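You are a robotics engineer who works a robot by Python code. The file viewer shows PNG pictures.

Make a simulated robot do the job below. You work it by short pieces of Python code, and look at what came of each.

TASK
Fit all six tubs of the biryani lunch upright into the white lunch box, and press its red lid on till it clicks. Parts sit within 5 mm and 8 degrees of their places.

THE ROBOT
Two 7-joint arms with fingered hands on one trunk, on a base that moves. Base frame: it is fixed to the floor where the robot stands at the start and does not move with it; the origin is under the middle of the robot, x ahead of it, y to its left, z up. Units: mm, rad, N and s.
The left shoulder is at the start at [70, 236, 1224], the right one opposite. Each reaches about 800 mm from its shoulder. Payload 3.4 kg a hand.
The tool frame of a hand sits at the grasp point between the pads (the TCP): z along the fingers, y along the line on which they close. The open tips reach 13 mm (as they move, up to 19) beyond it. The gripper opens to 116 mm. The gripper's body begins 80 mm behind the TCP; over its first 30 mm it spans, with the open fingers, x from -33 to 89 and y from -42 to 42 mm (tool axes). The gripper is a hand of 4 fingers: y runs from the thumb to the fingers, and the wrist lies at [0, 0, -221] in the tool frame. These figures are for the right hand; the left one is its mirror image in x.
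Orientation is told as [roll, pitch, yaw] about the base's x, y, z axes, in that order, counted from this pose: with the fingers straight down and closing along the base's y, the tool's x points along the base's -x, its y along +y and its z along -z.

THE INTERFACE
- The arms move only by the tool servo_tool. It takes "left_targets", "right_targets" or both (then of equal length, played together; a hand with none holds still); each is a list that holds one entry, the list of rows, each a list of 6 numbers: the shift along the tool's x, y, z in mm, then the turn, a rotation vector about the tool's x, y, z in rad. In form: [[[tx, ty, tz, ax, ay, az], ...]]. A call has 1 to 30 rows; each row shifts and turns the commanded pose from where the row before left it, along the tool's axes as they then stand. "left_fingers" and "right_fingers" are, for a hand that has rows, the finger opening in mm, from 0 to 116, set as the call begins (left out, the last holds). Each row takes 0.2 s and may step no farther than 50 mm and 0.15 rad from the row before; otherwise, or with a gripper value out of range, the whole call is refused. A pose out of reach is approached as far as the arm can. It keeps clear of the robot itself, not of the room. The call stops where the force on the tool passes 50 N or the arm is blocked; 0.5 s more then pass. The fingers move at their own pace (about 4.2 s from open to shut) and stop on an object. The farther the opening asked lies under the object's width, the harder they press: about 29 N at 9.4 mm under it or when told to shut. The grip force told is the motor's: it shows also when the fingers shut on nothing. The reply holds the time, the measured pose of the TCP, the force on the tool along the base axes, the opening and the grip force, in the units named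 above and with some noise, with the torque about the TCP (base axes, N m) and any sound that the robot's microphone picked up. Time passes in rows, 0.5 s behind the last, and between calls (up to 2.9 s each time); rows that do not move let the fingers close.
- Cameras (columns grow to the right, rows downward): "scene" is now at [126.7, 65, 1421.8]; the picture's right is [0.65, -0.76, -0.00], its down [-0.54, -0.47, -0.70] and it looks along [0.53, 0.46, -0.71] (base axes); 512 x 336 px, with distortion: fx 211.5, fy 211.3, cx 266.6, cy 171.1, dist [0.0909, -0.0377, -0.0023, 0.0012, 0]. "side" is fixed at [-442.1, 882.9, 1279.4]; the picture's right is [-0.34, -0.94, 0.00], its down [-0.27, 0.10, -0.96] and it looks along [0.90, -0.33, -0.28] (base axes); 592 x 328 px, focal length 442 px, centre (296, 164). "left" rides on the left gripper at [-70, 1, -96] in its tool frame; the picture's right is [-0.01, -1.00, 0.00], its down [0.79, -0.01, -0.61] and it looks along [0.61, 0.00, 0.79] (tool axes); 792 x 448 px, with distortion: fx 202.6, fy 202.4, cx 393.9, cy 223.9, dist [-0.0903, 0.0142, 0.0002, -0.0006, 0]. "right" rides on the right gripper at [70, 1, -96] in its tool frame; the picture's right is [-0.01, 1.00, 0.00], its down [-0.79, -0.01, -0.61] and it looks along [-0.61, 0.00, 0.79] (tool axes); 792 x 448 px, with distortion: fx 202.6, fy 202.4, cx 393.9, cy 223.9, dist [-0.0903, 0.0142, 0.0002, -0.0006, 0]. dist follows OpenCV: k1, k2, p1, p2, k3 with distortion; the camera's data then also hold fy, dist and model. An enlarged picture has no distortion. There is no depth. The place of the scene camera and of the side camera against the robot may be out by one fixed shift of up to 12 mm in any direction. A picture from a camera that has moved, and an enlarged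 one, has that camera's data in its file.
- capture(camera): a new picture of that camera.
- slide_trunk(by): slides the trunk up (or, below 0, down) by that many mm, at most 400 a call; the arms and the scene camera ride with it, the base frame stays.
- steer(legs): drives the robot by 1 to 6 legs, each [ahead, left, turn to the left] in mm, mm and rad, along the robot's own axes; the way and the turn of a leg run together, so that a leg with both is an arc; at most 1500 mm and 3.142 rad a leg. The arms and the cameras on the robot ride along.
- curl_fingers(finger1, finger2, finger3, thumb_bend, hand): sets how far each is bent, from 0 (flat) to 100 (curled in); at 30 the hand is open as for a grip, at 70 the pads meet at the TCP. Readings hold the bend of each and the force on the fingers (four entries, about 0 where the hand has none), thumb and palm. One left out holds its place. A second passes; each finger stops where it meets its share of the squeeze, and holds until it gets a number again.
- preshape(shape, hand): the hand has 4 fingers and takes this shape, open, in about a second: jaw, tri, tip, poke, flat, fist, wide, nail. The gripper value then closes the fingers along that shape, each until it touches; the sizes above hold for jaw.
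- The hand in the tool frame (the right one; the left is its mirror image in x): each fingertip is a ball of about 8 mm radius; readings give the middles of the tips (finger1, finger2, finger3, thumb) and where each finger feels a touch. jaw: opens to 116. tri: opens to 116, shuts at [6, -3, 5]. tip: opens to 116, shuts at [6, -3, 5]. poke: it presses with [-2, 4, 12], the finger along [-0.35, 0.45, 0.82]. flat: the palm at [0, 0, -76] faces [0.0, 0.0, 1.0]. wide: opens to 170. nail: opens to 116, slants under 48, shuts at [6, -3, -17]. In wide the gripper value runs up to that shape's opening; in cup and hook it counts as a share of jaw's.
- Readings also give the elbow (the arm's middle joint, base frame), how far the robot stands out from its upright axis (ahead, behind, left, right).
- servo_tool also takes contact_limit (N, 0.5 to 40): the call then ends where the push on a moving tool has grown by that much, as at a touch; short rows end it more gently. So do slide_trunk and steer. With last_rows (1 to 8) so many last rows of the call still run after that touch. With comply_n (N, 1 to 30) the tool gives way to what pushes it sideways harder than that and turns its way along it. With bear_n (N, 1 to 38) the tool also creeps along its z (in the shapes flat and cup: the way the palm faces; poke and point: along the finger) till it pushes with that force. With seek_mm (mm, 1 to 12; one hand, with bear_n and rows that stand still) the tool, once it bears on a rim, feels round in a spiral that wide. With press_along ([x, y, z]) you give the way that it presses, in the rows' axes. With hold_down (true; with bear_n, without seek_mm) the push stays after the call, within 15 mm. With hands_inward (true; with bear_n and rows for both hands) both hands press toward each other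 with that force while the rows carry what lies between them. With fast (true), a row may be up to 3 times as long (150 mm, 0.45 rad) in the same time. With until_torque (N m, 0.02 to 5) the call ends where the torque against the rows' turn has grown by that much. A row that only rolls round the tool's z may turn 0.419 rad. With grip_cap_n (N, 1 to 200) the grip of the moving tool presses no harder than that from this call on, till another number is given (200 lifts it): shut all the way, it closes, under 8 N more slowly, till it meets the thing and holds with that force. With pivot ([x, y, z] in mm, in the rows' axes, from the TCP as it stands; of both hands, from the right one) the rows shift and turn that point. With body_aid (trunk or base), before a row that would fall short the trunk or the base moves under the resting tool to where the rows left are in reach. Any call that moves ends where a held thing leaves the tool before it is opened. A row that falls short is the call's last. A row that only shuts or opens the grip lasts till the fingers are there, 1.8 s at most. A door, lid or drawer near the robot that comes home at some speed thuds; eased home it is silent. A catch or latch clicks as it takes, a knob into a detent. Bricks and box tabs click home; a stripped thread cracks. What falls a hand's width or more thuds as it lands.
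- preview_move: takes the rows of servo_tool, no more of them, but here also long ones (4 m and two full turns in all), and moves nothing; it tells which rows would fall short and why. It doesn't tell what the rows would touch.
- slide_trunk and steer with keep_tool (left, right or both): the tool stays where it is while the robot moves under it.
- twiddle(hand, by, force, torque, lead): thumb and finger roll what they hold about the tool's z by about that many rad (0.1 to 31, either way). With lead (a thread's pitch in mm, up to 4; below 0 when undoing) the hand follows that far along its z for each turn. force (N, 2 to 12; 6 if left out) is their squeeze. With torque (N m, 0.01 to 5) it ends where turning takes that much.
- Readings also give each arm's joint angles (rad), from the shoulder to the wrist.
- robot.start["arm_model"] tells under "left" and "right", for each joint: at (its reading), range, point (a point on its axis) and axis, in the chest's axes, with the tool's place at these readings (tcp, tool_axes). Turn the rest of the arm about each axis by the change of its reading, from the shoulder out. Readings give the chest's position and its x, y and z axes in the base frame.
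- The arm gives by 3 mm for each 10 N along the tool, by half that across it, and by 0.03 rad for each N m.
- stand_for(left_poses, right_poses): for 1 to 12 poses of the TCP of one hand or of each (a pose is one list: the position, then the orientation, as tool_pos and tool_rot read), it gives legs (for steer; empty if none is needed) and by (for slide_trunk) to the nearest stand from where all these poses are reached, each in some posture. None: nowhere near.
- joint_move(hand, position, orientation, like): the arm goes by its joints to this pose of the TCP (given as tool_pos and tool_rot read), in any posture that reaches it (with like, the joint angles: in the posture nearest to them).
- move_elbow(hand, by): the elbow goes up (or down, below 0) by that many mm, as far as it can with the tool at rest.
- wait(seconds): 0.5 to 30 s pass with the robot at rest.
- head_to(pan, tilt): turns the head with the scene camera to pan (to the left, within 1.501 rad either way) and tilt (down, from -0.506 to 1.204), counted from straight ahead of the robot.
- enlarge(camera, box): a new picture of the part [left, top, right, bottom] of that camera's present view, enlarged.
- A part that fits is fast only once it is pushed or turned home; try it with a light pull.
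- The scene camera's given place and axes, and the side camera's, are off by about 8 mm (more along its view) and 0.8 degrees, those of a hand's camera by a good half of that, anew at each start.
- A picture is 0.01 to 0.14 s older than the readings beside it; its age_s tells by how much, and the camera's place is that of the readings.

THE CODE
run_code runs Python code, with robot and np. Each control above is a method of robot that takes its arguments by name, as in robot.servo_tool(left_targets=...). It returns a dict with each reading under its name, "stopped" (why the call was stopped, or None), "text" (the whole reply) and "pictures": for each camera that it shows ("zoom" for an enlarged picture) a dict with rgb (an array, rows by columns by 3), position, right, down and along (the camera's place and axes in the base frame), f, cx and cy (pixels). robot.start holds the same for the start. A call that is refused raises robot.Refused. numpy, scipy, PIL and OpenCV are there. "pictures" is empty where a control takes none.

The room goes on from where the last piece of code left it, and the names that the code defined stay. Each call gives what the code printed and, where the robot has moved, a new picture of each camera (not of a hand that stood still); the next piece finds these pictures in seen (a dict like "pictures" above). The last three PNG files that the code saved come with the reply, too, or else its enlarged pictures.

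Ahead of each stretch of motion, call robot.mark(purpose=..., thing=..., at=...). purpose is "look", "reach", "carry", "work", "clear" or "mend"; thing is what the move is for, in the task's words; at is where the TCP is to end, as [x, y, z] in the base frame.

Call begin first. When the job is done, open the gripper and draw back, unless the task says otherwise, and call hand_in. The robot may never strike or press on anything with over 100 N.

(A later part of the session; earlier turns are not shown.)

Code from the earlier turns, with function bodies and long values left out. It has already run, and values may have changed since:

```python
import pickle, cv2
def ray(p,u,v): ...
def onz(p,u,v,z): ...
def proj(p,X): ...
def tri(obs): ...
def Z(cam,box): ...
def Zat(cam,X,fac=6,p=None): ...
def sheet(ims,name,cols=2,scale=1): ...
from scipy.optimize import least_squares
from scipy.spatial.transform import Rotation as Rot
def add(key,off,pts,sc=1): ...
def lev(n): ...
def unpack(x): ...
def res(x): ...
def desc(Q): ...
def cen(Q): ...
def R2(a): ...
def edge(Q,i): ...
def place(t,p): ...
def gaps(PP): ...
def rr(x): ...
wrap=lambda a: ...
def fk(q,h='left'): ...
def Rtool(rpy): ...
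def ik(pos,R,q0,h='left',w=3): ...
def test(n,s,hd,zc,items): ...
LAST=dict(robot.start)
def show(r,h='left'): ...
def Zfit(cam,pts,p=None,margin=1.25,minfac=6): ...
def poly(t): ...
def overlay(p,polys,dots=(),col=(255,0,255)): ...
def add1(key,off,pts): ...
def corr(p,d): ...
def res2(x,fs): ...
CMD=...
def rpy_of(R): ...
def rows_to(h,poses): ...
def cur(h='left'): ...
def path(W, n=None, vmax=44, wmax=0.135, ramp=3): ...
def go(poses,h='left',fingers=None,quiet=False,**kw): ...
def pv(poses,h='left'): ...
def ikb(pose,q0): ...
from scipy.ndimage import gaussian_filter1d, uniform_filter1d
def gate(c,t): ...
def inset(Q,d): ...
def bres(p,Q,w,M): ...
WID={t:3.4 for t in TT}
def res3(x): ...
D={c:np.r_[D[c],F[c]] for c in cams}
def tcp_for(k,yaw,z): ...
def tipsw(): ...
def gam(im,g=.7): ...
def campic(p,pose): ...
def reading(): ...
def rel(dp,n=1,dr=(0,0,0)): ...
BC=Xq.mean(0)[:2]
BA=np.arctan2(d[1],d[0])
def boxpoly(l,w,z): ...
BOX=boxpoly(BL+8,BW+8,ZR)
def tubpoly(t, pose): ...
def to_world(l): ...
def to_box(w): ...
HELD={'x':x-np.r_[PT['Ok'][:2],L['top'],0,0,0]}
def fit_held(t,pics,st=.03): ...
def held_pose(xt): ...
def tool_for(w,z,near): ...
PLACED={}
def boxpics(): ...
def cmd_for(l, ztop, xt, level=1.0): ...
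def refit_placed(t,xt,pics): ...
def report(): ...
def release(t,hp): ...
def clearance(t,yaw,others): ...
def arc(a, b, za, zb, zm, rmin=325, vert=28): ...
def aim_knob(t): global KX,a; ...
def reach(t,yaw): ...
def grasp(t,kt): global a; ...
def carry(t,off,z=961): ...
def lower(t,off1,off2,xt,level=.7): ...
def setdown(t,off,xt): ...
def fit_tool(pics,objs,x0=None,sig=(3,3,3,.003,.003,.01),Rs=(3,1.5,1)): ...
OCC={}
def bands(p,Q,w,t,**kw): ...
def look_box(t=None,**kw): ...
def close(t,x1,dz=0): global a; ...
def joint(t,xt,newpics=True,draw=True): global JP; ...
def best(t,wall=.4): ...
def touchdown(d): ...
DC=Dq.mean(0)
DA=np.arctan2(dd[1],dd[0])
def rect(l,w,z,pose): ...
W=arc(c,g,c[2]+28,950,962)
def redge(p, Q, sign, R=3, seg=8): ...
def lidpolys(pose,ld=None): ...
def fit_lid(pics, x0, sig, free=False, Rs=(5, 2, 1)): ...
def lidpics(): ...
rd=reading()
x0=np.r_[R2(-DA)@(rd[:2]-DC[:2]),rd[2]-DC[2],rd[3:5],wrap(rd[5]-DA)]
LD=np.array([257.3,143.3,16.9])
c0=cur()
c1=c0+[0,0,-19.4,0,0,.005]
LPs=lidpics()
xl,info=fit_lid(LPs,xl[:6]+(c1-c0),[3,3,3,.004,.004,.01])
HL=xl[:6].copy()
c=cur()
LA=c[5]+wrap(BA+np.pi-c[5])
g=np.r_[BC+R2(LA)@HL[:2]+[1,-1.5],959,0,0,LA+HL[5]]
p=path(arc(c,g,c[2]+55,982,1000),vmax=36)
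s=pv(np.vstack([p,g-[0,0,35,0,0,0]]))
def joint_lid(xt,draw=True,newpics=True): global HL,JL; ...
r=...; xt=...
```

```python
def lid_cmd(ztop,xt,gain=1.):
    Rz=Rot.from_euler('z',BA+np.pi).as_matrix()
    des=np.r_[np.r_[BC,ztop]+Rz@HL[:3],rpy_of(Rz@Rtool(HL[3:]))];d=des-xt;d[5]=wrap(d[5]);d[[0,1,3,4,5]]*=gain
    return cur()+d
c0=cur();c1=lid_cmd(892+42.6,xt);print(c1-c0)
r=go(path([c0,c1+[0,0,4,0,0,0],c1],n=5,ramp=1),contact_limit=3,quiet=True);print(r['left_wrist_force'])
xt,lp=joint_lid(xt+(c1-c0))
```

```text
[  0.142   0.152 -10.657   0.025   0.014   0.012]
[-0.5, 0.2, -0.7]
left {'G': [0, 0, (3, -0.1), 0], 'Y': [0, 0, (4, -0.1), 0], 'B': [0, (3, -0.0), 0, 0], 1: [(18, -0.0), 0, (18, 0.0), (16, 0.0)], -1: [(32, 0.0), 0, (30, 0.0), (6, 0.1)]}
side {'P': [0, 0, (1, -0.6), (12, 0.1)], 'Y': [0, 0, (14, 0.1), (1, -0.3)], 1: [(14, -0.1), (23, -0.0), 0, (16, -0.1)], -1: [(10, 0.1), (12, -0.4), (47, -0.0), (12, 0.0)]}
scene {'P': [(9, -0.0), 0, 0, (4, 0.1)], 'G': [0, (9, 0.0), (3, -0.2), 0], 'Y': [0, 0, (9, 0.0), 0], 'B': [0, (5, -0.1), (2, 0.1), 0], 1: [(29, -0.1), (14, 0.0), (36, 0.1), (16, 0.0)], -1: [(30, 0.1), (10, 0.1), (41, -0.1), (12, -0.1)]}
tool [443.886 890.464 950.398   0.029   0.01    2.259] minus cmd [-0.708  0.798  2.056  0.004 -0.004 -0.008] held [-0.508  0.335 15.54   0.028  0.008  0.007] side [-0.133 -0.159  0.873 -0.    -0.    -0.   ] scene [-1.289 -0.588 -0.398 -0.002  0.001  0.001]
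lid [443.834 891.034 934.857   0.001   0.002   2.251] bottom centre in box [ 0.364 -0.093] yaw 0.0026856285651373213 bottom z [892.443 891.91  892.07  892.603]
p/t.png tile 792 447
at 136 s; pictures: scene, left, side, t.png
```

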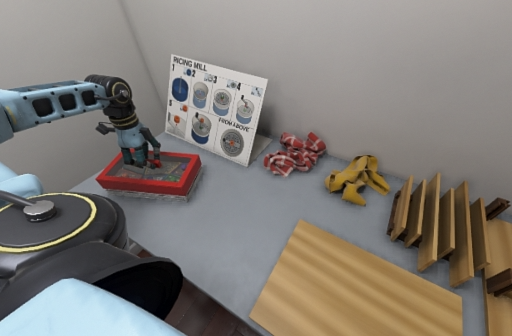

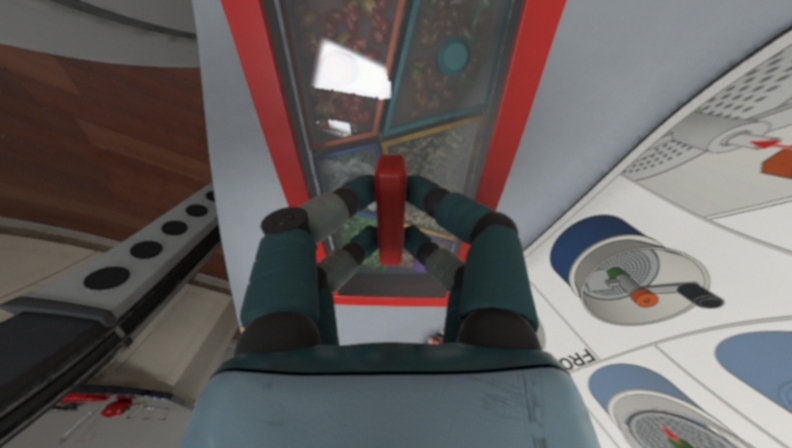

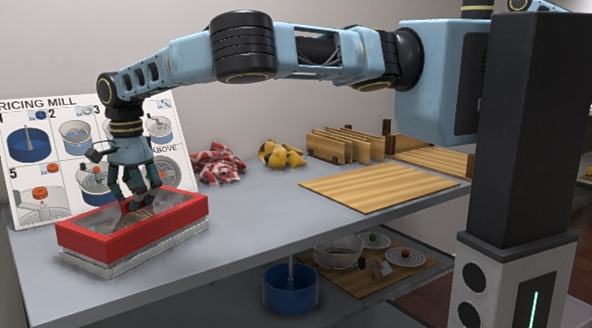

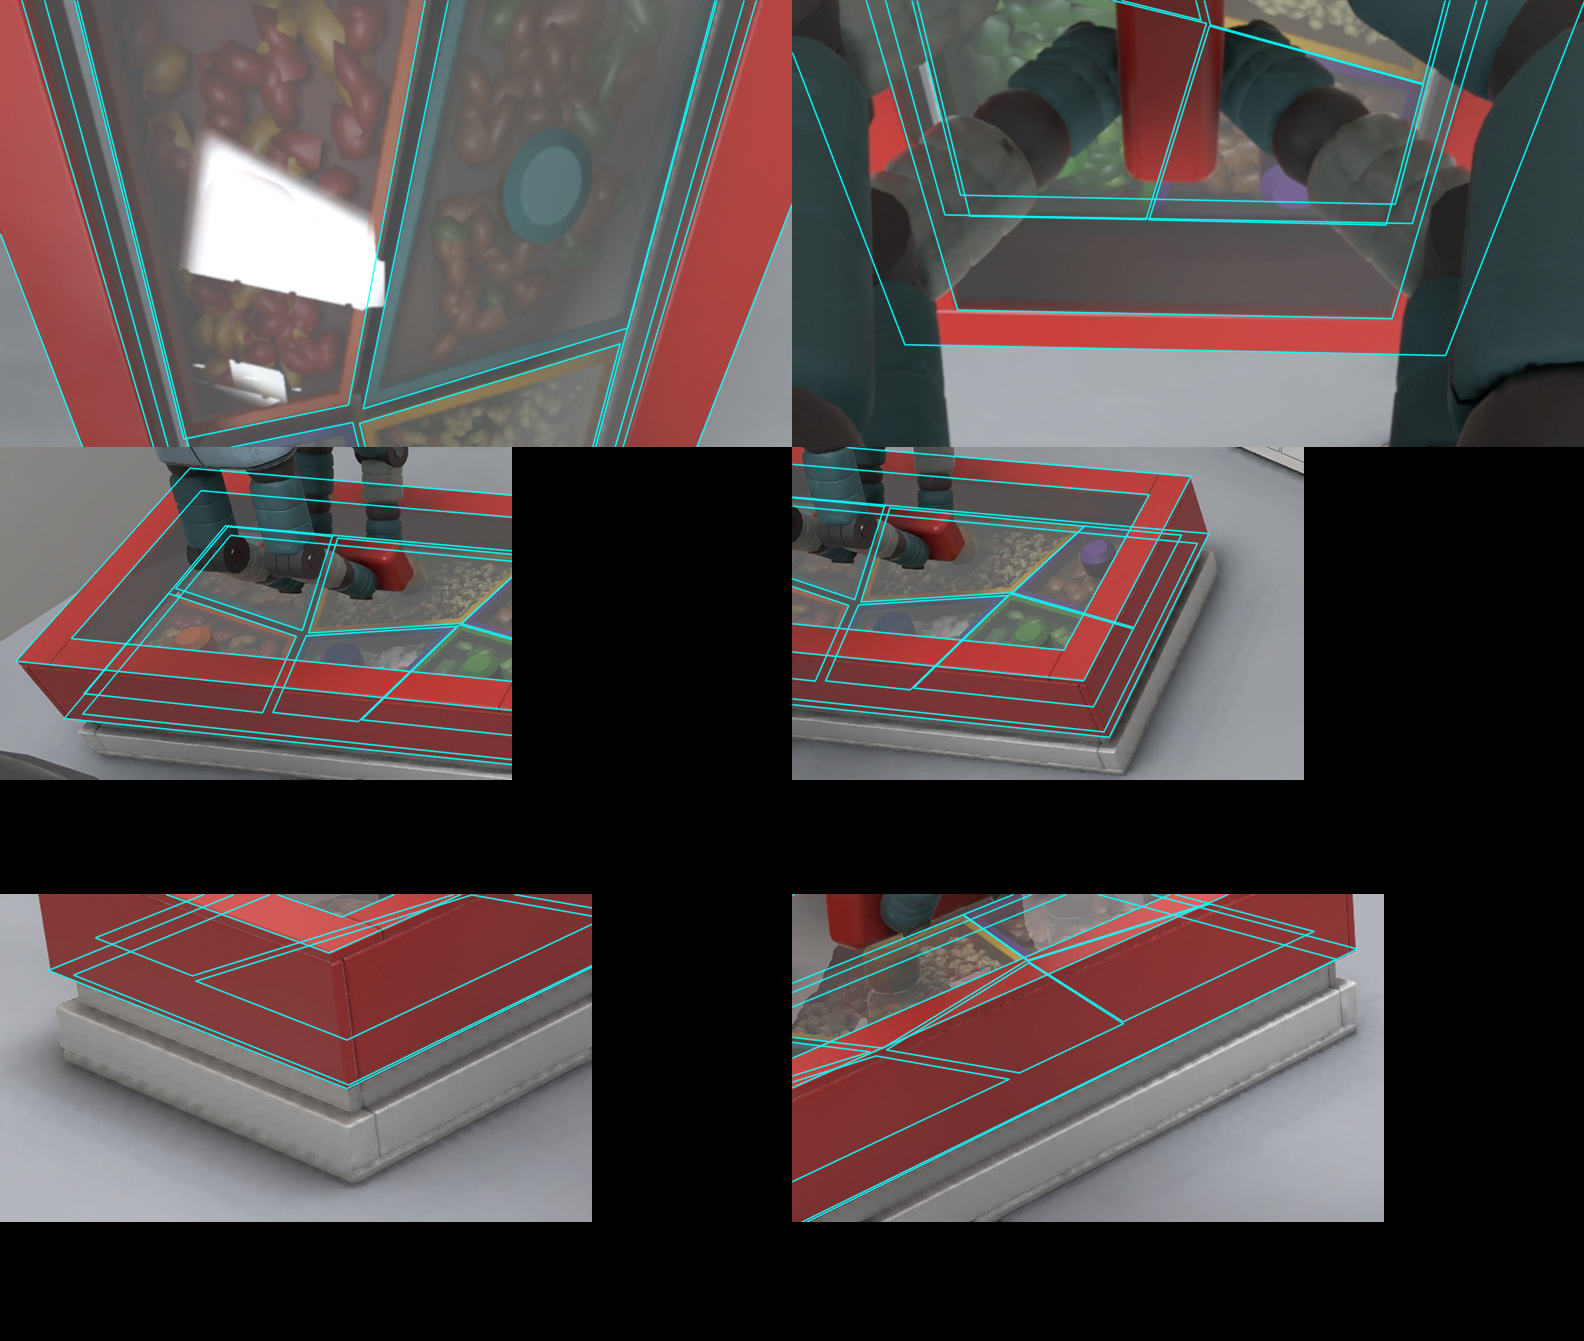

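```python
c0=cur();c1=lid_cmd(890.3+42.6,xt,.4);ps=np.array([c1]+list(path([c1,c1-[0,0,13,0,0,0]],n=9,ramp=0)))
r=go(ps,contact_limit=6)
if r['stopped']:
    i=int(r['stopped'].split('row ')[1].split()[0]);CMD['left']=[ps[i-1][:3]+[0,0,.7],Rtool(ps[i-1][3:])]
print([l for l in r['text'].split('\n') if 'sound' in l or 'click' in l])
x0=xt+(cur()-c0);x0[2]=reading()[2]+.5
xt,lp=joint_lid(x0,draw=False)
sheet([gam(p['rgb'],.8) for p in (JL['scene'][0],JL['scene'][1],JL['side'][2],JL['side'][3])],'p/t.png',cols=2)
```

```text
stopped stopped in row 10 (left hand): the force on the tool changed by as much as was asked; the commanded pose now lies on the row's line, as far along as the tool got t 138.6
  tool_pos [444.3, 890.7, 941.0]
  tool_rot [0.027, 0.012, 2.262]
  wrist_force [-1.6, 1.5, 0.1]
  wrist_torque [0.02, 0.0, 0.01]
  gripper_width 15.0
  grasp_force 29.1
  finger forces [27.6, 26.9, 28.4, 0.0, 26.4, 0.0]
  fingertips [[-19.6, 11.8, 4.0], [18.8, 11.7, 3.9], [19.5, -13.1, 3.8], [-19.4, -13.2, 3.1]]
  joint angles [1.196, 1.915, -1.534, 1.496, -1.401, 1.29, 0.147]
  elbow [211.3, 717.9, 1251.1]
  left_touch [[-18.8, 6.4, 4.2], [18.9, 7.8, 4.0], [18.5, -7.5, 3.5], [-19.1, -9.4, 2.9]]
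  left joints allow a turn about the tool's z of [3.142, -2.793]
  stopped in row 10 (left hand) the force on the tool changed by as much as was asked; the commanded pose now lies on the row's line, as far along as the tool got
  cmd [444.542 889.749 933.385   0.025   0.013   2.265]
[]
left {'P': [(3, 0.1), 0, 0, 0], 'G': [0, (3, 0.0), (1, -0.0), 0], 'Y': [0, 0, (3, -0.1), 0], 'B': [0, (4, -0.0), 0, 0], 1: [(18, -0.0), 0, (18, 0.0), (16, 0.0)], -1: [(32, 0.0), 0, (30, -0.0), (7, 0.1)]}
side {'P': [0, 0, 0, (10, 0.1)], 'Y': [0, 0, (10, 0.0), 0], 1: [(19, -0.1), (28, 0.1), 0, (16, -0.1)], -1: [(12, -0.0), (18, -0.3), (50, -0.0), (12, 0.0)]}
scene {'P': [(10, -0.0), 0, 0, (1, 0.2)], 'G': [0, (10, -0.0), (2, -0.3), 0], 'Y': [0, 0, (10, 0.0), 0], 'B': [0, (6, -0.0), (2, 0.1), 0], 1: [(26, -0.1), (14, -0.0), (38, 0.1), (16, 0.0)], -1: [(29, 0.2), (10, 0.1), (42, -0.1), (12, -0.1)]}
tool [443.949 890.608 940.211   0.029   0.01    2.26 ] minus cmd [-0.593  0.859  6.126  0.004 -0.004 -0.005] held [-0.437  0.489 15.467  0.027  0.009  0.009] side [-0.132 -0.134  0.874 -0.    -0.    -0.   ] scene [-1.278 -0.595 -0.27  -0.002  0.001  0.001]
lid [444.034 891.236 924.743   0.002   0.      2.251] bottom centre in box [0.25  0.159] yaw 0.002082546846257749 bottom z [882.029 881.997 882.257 882.29 ]
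p/t.png tile 592 333
at 139 s; pictures: scene, left, side, t.png
```

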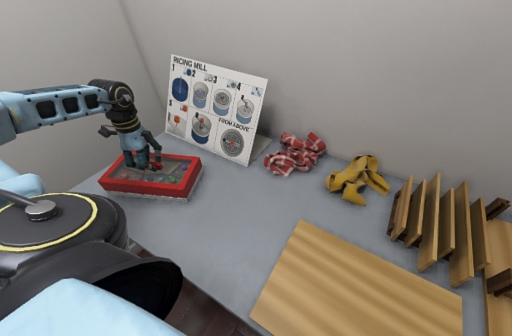

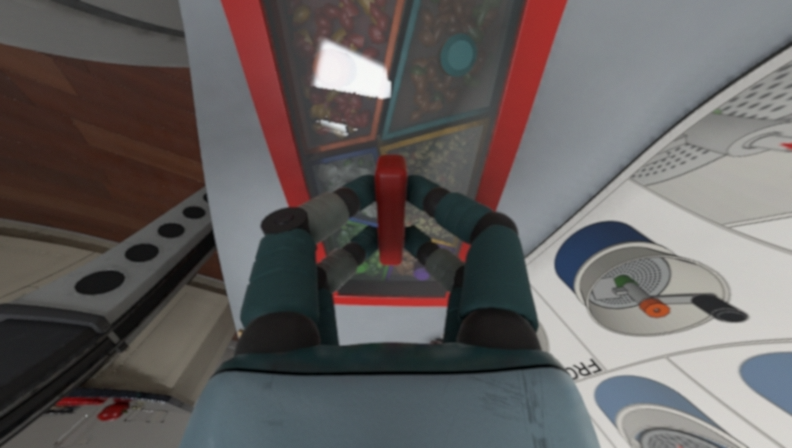

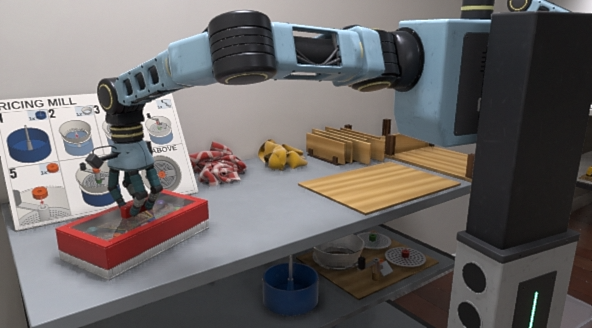

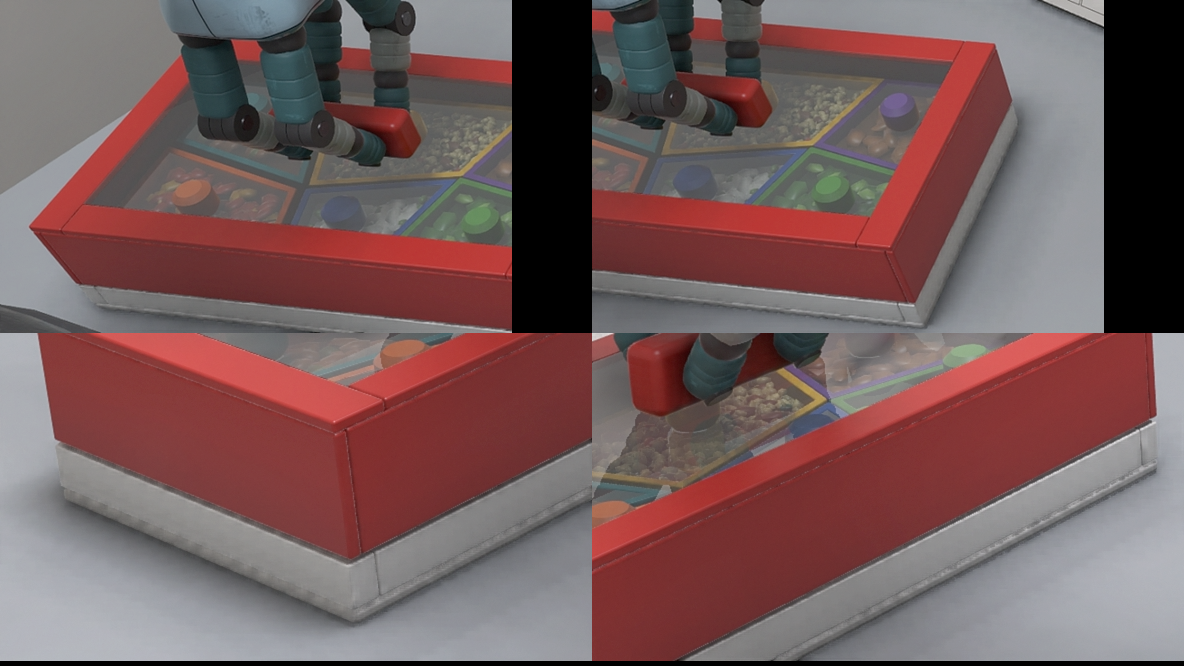

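```python
CMD['left'][0][2]=938.2
robot.mark(purpose='work',thing='red lid',at=[444,891,937])
pa=[float(v) for v in CMD['left'][1].T@[0,0,-1]]
r=robot.servo_tool(left_targets=[[[0]*6]*6],bear_n=30,press_along=pa);print(r['text']);LAST.update({k:v for k,v in r.items() if k!='pictures'})
x0=xt.copy();x0[2]=reading()[2]-.5
xt,lp=joint_lid(x0,draw=False)
sheet([gam(p['rgb'],.8) for p in (JL['scene'][0],JL['scene'][1],JL['side'][2],JL['side'][3])],'p/t.png',cols=2)
```

```text
t: 140.0
left_tool_pos: [444.2, 889.6, 937.6]
left_tool_rot: [0.019, 0.012, 2.265]
left_wrist_force: [-1.1, 6.5, 26.1]
left_mean force: [-0.92, 5.06, 17.36]
left_wrist_torque: [-0.08, -0.03, 0.0]
left_gripper_width: 16.4
left_grasp_force: 28.7
left_shape: tri
left_bend: [68.0, 68.0, 67.0, 64.0]
left_finger forces: [30.0, 29.0, 32.0, 0.0, 29.9, 0.0]
left_fingertips: [[-19.6, 11.8, 4.0], [18.8, 11.7, 3.9], [19.5, -13.1, 3.8], [-19.2, -14.0, 1.6]]
left_touch: [[-18.3, 6.1, 2.7], [18.6, 8.5, 3.9], [18.4, -7.9, 4.9], [-19.6, -8.6, 3.3]]
left_joint angles: [1.19, 1.904, -1.543, 1.48, -1.395, 1.271, 0.14]
left_elbow: [213.1, 721.0, 1246.0]
right_tool_pos: [590.3, -191.7, 1139.9]
right_tool_rot: [0.002, 0.001, -0.298]
right_wrist_force: [-1.2, -0.5, 0.5]
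right_mean force: [-0.05, -0.19, -0.14]
right_wrist_torque: [-0.02, -0.04, 0.03]
right_gripper_width: 115.9
right_grasp_force: 0.0
right_shape: jaw
right_bend: [30.0, 30.0, 30.0, 30.0]
right_finger forces: [0.1, 0.1, 0.0, 0.0, 0.0, 0.0]
right_fingertips: [[19.0, 66.5, 5.1], [-18.9, 66.0, 5.3], [-18.4, -66.4, 4.9], [18.4, -66.5, 5.9]]
right_joint angles: [1.745, 1.808, -1.25, 2.119, 1.806, -2.011, -0.817]
right_elbow: [331.8, -286.1, 1225.8]
left joints allow a turn about the tool's z of: [3.142, -2.793]
trunk travel left (down, up): [-731.0, 209.0]
robot x, y, heading: [253.2, 220.3, 0.097]
stands out: [348.0, 263.0, 735.0, 572.0]
chest position: [251.0, 217.4, 1225.3]
chest axes: [[0.9949, 0.1009, 0.001], [-0.1009, 0.9949, 0.0021], [-0.0007, -0.0022, 1.0]]
head pan, tilt: [0.709, 0.792]
heard: snap
left {'P': [(3, 0.1), 0, 0, 0], 'G': [0, (3, 0.1), (1, 0.1), 0], 'B': [0, (3, -0.1), 0, 0], 1: [(18, -0.0), 0, (17, 0.0), (15, 0.0)], -1: [(30, -0.0), 0, (29, 0.0), (7, 0.0)]}
side {'P': [0, 0, 0, (6, 0.1)], 'Y': [0, 0, (10, 0.1), 0], 1: [(20, -0.1), (28, 0.1), 0, (16, -0.1)], -1: [(12, -0.0), (19, -0.3), (50, -0.0), (12, -0.0)]}
scene {'T': [(1, -0.4), (2, -0.6), 0, 0], 'P': [(10, -0.0), 0, 0, (2, 0.1)], 'G': [0, (10, -0.0), (3, -0.2), 0], 'Y': [0, 0, (10, 0.0), 0], 'B': [0, (5, -0.0), (2, 0.1), 0], 1: [(26, -0.1), (15, -0.1), (34, 0.1), (16, 0.0)], -1: [(30, 0.1), (10, 0.1), (42, -0.1), (12, -0.1)]}
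tool [443.568 890.758 938.039   0.021   0.011   2.263] minus cmd [-0.974  1.009 -0.161 -0.004 -0.003 -0.002] held [-0.519  0.683 14.472  0.019  0.011  0.012] side [-0.305 -0.127  0.831 -0.    -0.     0.   ] scene [-1.327 -0.896 -0.454 -0.002  0.001  0.001]
lid [443.753 891.576 923.566   0.002  -0.      2.251] bottom centre in box [-0.199  0.161] yaw 0.002177355764409583 bottom z [880.84  880.854 881.091 881.077]
p/t.png tile 592 333
at 140 s; pictures: scene, right, side, t.png
```

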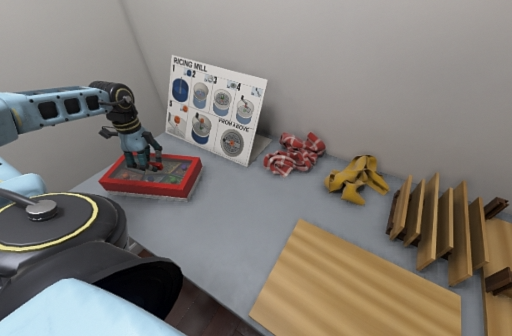

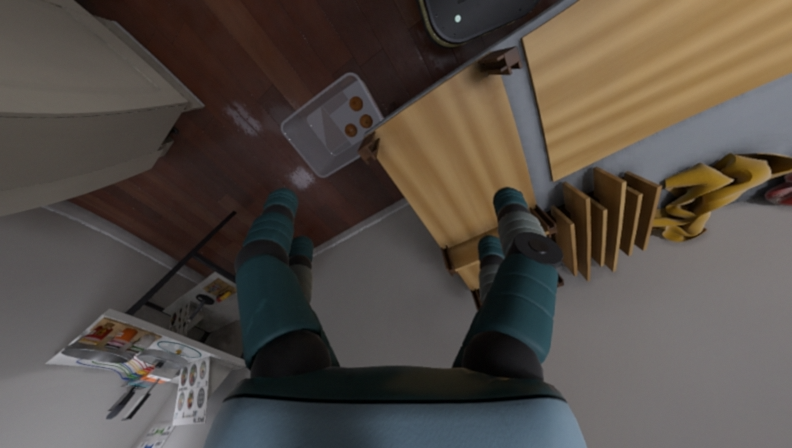

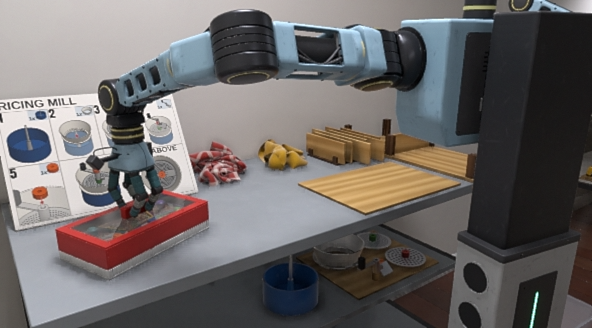

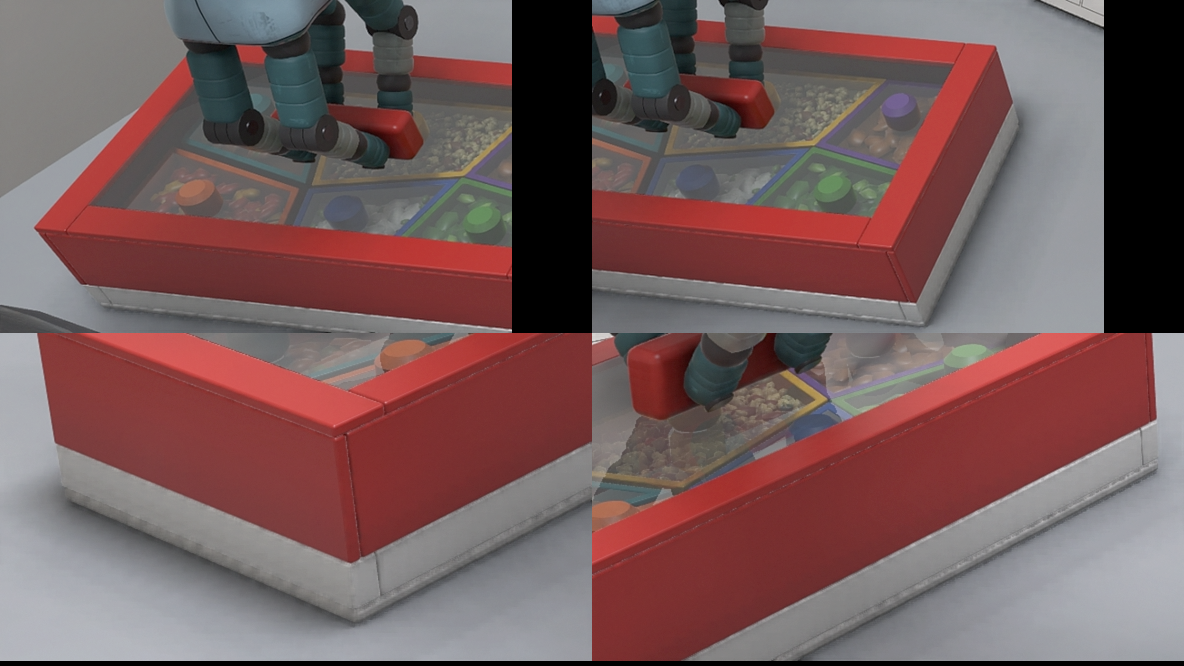

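```python
r=robot.wait(seconds=.5);LAST.update({k:v for k,v in r.items() if k!='pictures'});print(r['left_mean force'],r['left_tool_pos'],r['left_tool_rot'],r.get('heard'))
```

```text
[-1.86, 7.2, 26.07] [444.2, 889.6, 937.6] [0.018, 0.013, 2.263] None
at 141 s; pictures: scene, side
```

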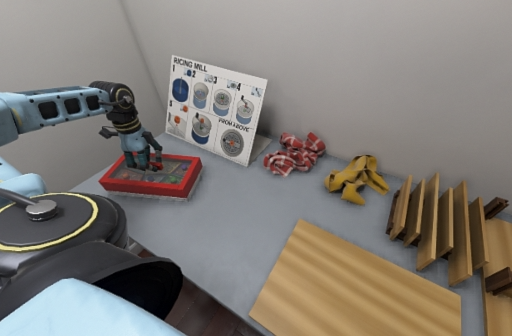

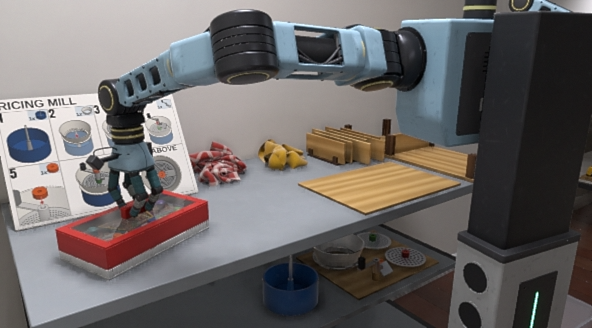

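```python
robot.mark(purpose='work',thing='red lid',at=[444,890,940])
def up(d,n):
    ps=rel([0,0,d],n);r=go(ps+[ps[-1]]*3,quiet=True);print(d,r.get('left_mean force'),r['left_wrist_force'],r['left_tool_pos'],r.get('heard'));return r
r=up(6,3);fz=r['left_wrist_force'][2]
k=max((26-fz)/6,1.5)
if fz>-3:
    r=up(float(min((fz+3.5)/k,7)),3)
x0=xt.copy();x0[2]=reading()[2]-.5
xt,lp=joint_lid(x0,draw=False)
sheet([gam(p['rgb'],.8) for p in (JL['side'][2],JL['side'][3])],'p/t.png',cols=2)
```

```text
6 [-2.05, 4.34, 15.38] [-1.9, 4.4, 15.2] [444.2, 889.6, 937.9] None
7.0 [-1.14, 2.42, 0.21] [-2.0, 3.2, -0.4] [444.5, 889.4, 939.2] None
left {'P': [(3, 0.1), 0, 0, 0], 'G': [0, (3, 0.0), (1, 0.0), 0], 1: [(18, 0.0), 0, (17, 0.0), (16, -0.0)], -1: [(32, 0.0), 0, (30, 0.0), (7, 0.0)]}
side {'P': [0, 0, 0, (8, 0.0)], 'Y': [0, 0, (10, 0.1), 0], 1: [(20, -0.1), (28, 0.0), 0, (16, -0.1)], -1: [(12, -0.0), (19, -0.3), (50, -0.1), (12, -0.0)]}
scene {'P': [(10, -0.0), 0, 0, (4, 0.1)], 'G': [0, (10, -0.0), (3, -0.2), 0], 'Y': [0, 0, (9, 0.0), 0], 'B': [0, (6, -0.0), (2, 0.0), 0], 1: [(26, -0.1), (14, -0.0), (33, 0.1), (16, 0.0)], -1: [(29, 0.1), (10, 0.1), (42, -0.1), (12, -0.1)]}
tool [443.563 890.854 938.784   0.029   0.012   2.262] minus cmd [ -0.979   1.105 -12.416   0.005  -0.002  -0.003] held [-0.435  0.594 15.224  0.028  0.012  0.011] side [-0.343 -0.083  0.802 -0.    -0.    -0.   ] scene [-1.282 -1.023 -0.294 -0.002  0.001  0.   ]
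lid [443.73  891.551 923.559   0.002  -0.      2.251] bottom centre in box [-0.195  0.127] yaw 0.0025643535255568395 bottom z [880.831 880.849 881.086 881.068]
p/t.png tile 592 328
at 143 s; pictures: scene, right, side, t.png
```

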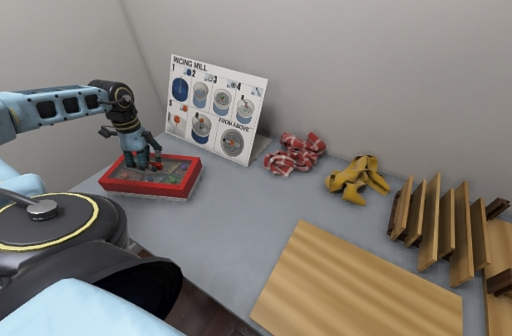

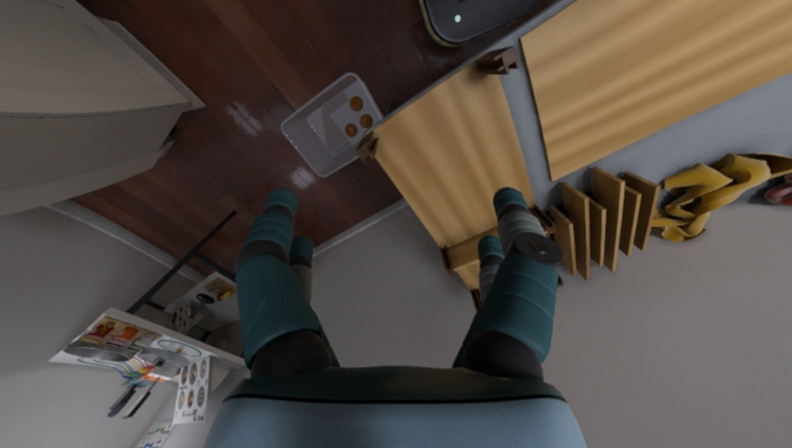

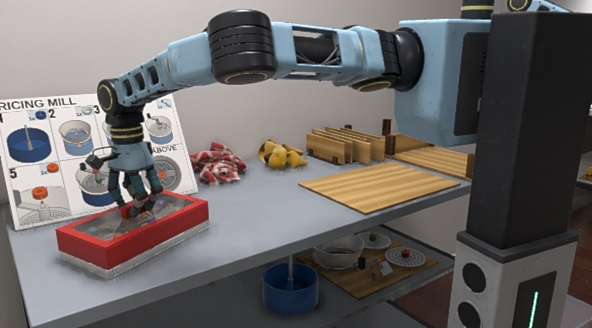

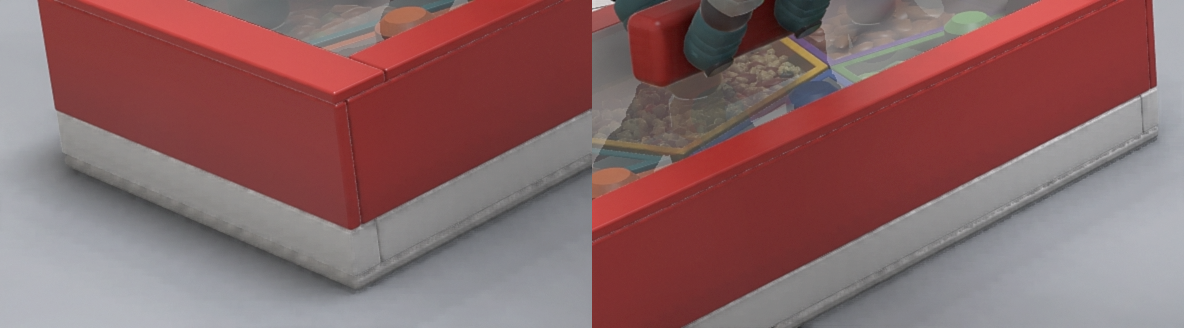

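```python
CMD['left'][0][2]=938
r=up(1.9,2)
xt,lp=joint_lid(xt,draw=False)
sheet([gam(p['rgb'],.8) for p in (JL['side'][2],JL['side'][3])],'p/t.png',cols=2)
```

```text
1.9 [-2.6, 0.1, -5.41] [-3.1, -0.7, -5.9] [444.6, 889.5, 939.4] None
left {'P': [(3, 0.1), 0, 0, 0], 'G': [0, (3, 0.0), (1, 0.0), 0], 1: [(18, -0.0), 0, (17, 0.0), (16, 0.0)], -1: [(30, 0.0), 0, (31, 0.0), (7, 0.0)]}
side {'P': [0, 0, 0, (8, 0.1)], 'Y': [0, 0, (10, 0.0), 0], 1: [(19, -0.1), (28, 0.0), 0, (16, -0.1)], -1: [(12, -0.0), (19, -0.3), (50, -0.0), (12, -0.0)]}
scene {'T': [0, (4, -0.0), (2, -0.3), 0], 'P': [(10, -0.0), 0, 0, (2, 0.1)], 'G': [0, (10, 0.0), (4, -0.2), 0], 'Y': [0, 0, (9, -0.0), 0], 'B': [0, (6, -0.1), (2, 0.1), 0], 1: [(26, -0.1), (14, -0.0), (41, 0.1), (16, -0.0)], -1: [(28, 0.1), (10, 0.1), (42, -0.2), (12, -0.1)]}
tool [443.617 891.022 938.979   0.032   0.012   2.261] minus cmd [-0.925  1.273 -0.921  0.007 -0.001 -0.004] held [-0.347  0.454 15.407  0.03   0.012  0.01 ] side [-0.364 -0.082  0.8   -0.    -0.    -0.   ] scene [-1.274 -0.786 -0.086 -0.002  0.     0.001]
lid [443.729 891.561 923.572   0.002  -0.      2.251] bottom centre in box [-0.204  0.126] yaw 0.002386692523479006 bottom z [880.83  880.854 881.115 881.09 ]
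p/t.png tile 592 328
at 144 s; pictures: scene, side, t.png
```

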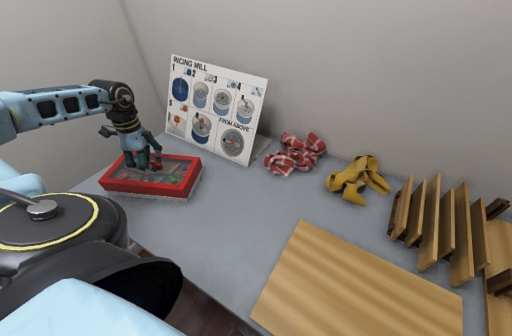

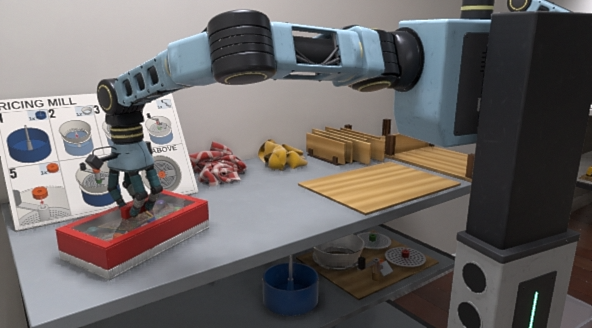

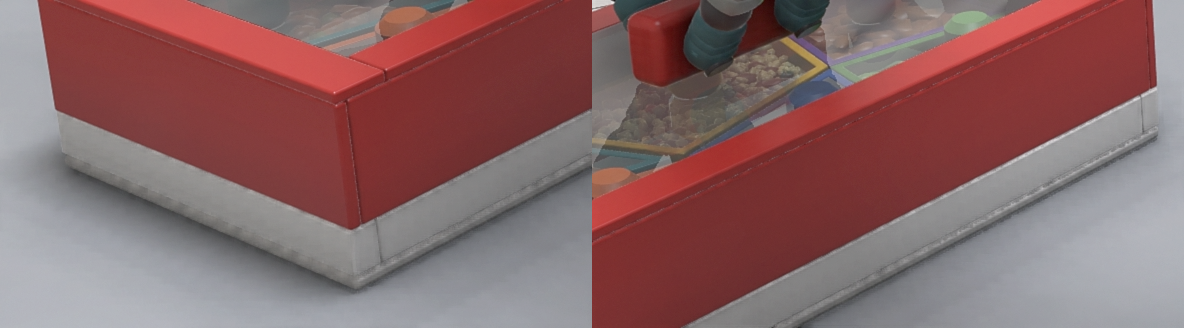

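```python
c=cur();g=np.r_[440,780,1080,0,0,c[5]]
p=path([c,c+[0,0,45,0,0,0],g],vmax=30);print(pv(p))
robot.mark(purpose='clear',thing='red lid',at=[440,780,1080])
r=go(rel([0,0,0],1),fingers=34,quiet=True);print(r['left_gripper_width'],r['left_finger forces'],r.get('heard'))
if max(r['left_finger forces'])<3:
    r=go(p,fingers=90);print(r.get('heard'))
a=Z('scene',[95,140,215,219]);b=Z('side',[48,190,218,284]);l=Z('left',[200,0,600,226]);s_=Z('side',[170,90,530,290])
sheet([gam(a['rgb'],.8),gam(overlay(corr(b,D['side']),[rect(LD[0],LD[1],0,lp)],col=(0,255,255)),.8),gam(overlay(corr(a,D['scene']+[-1.3,-.8,-.1,-.002,0,.001,0]),[tubpoly(k,v) for k,v in PLACED.items()],col=(0,255,255)),.8),s_['rgb']],'p/t.png',cols=2,scale=1.3)
```

```text
every row is in reach
34.8 [0.1, 0.0, 0.0, 0.0, 0.0, 0.0] None
stopped None t 149.1
  tool_pos [439.7, 779.4, 1081.5]
  tool_rot [0.001, -0.004, 2.261]
  wrist_force [-0.5, 0.5, -0.8]
  wrist_torque [0.01, -0.02, -0.02]
  gripper_width 90.0
  grasp_force 0.1
  finger forces [0.0, 0.0, 0.0, 0.1, 0.1, 0.0]
  fingertips [[-18.9, 53.6, 5.4], [19.1, 52.8, 3.6], [18.6, -52.7, 5.0], [-18.9, -53.4, 5.1]]
  joint angles [1.271, 2.175, -1.159, 2.018, -1.351, 1.644, 0.475]
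  elbow [151.2, 687.6, 1272.6]
  left joints allow a turn about the tool's z of [3.491, -2.618]
  cmd [ 440.     780.    1080.       0.       0.       2.265]
None
p/t.png tile 770 433
at 149 s; pictures: scene, left, side, t.png
```

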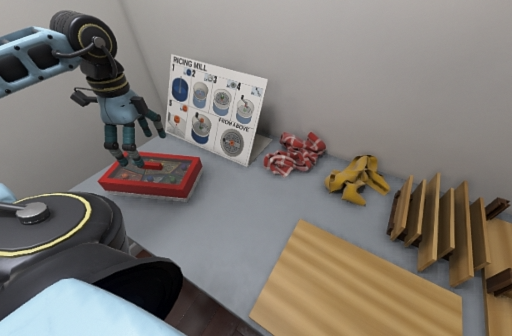

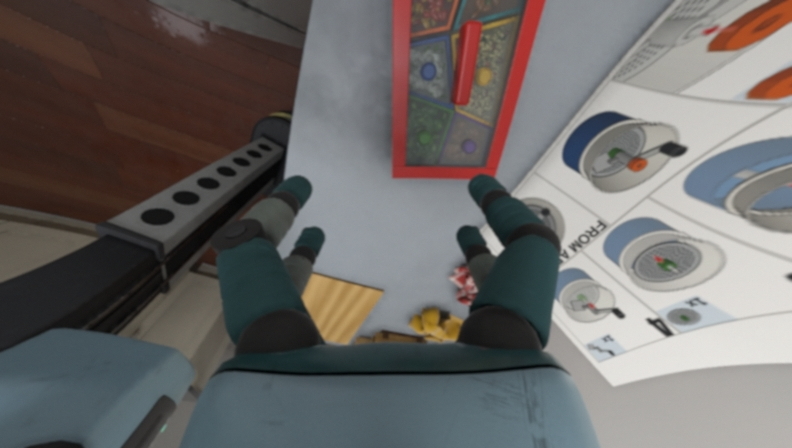

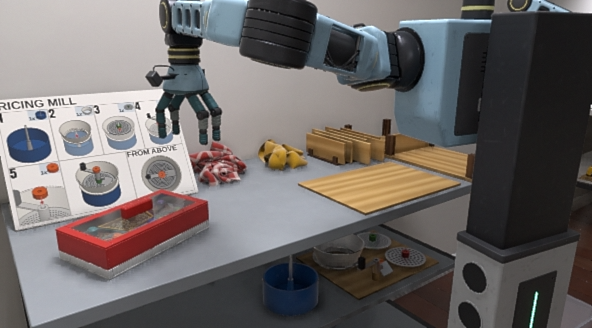

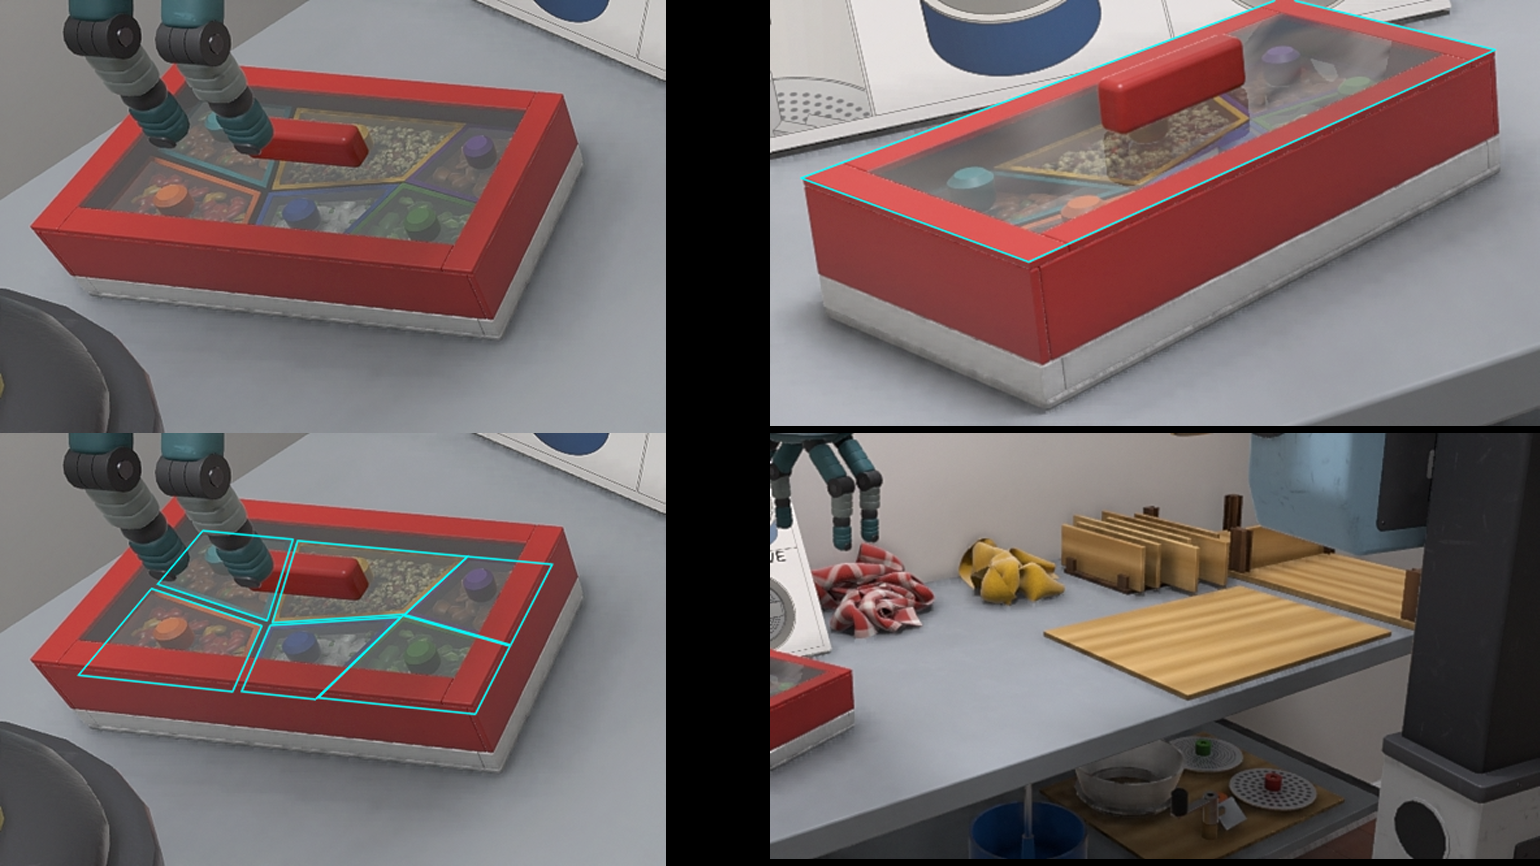

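Request:
hand_in()

```text
Handed in.
```

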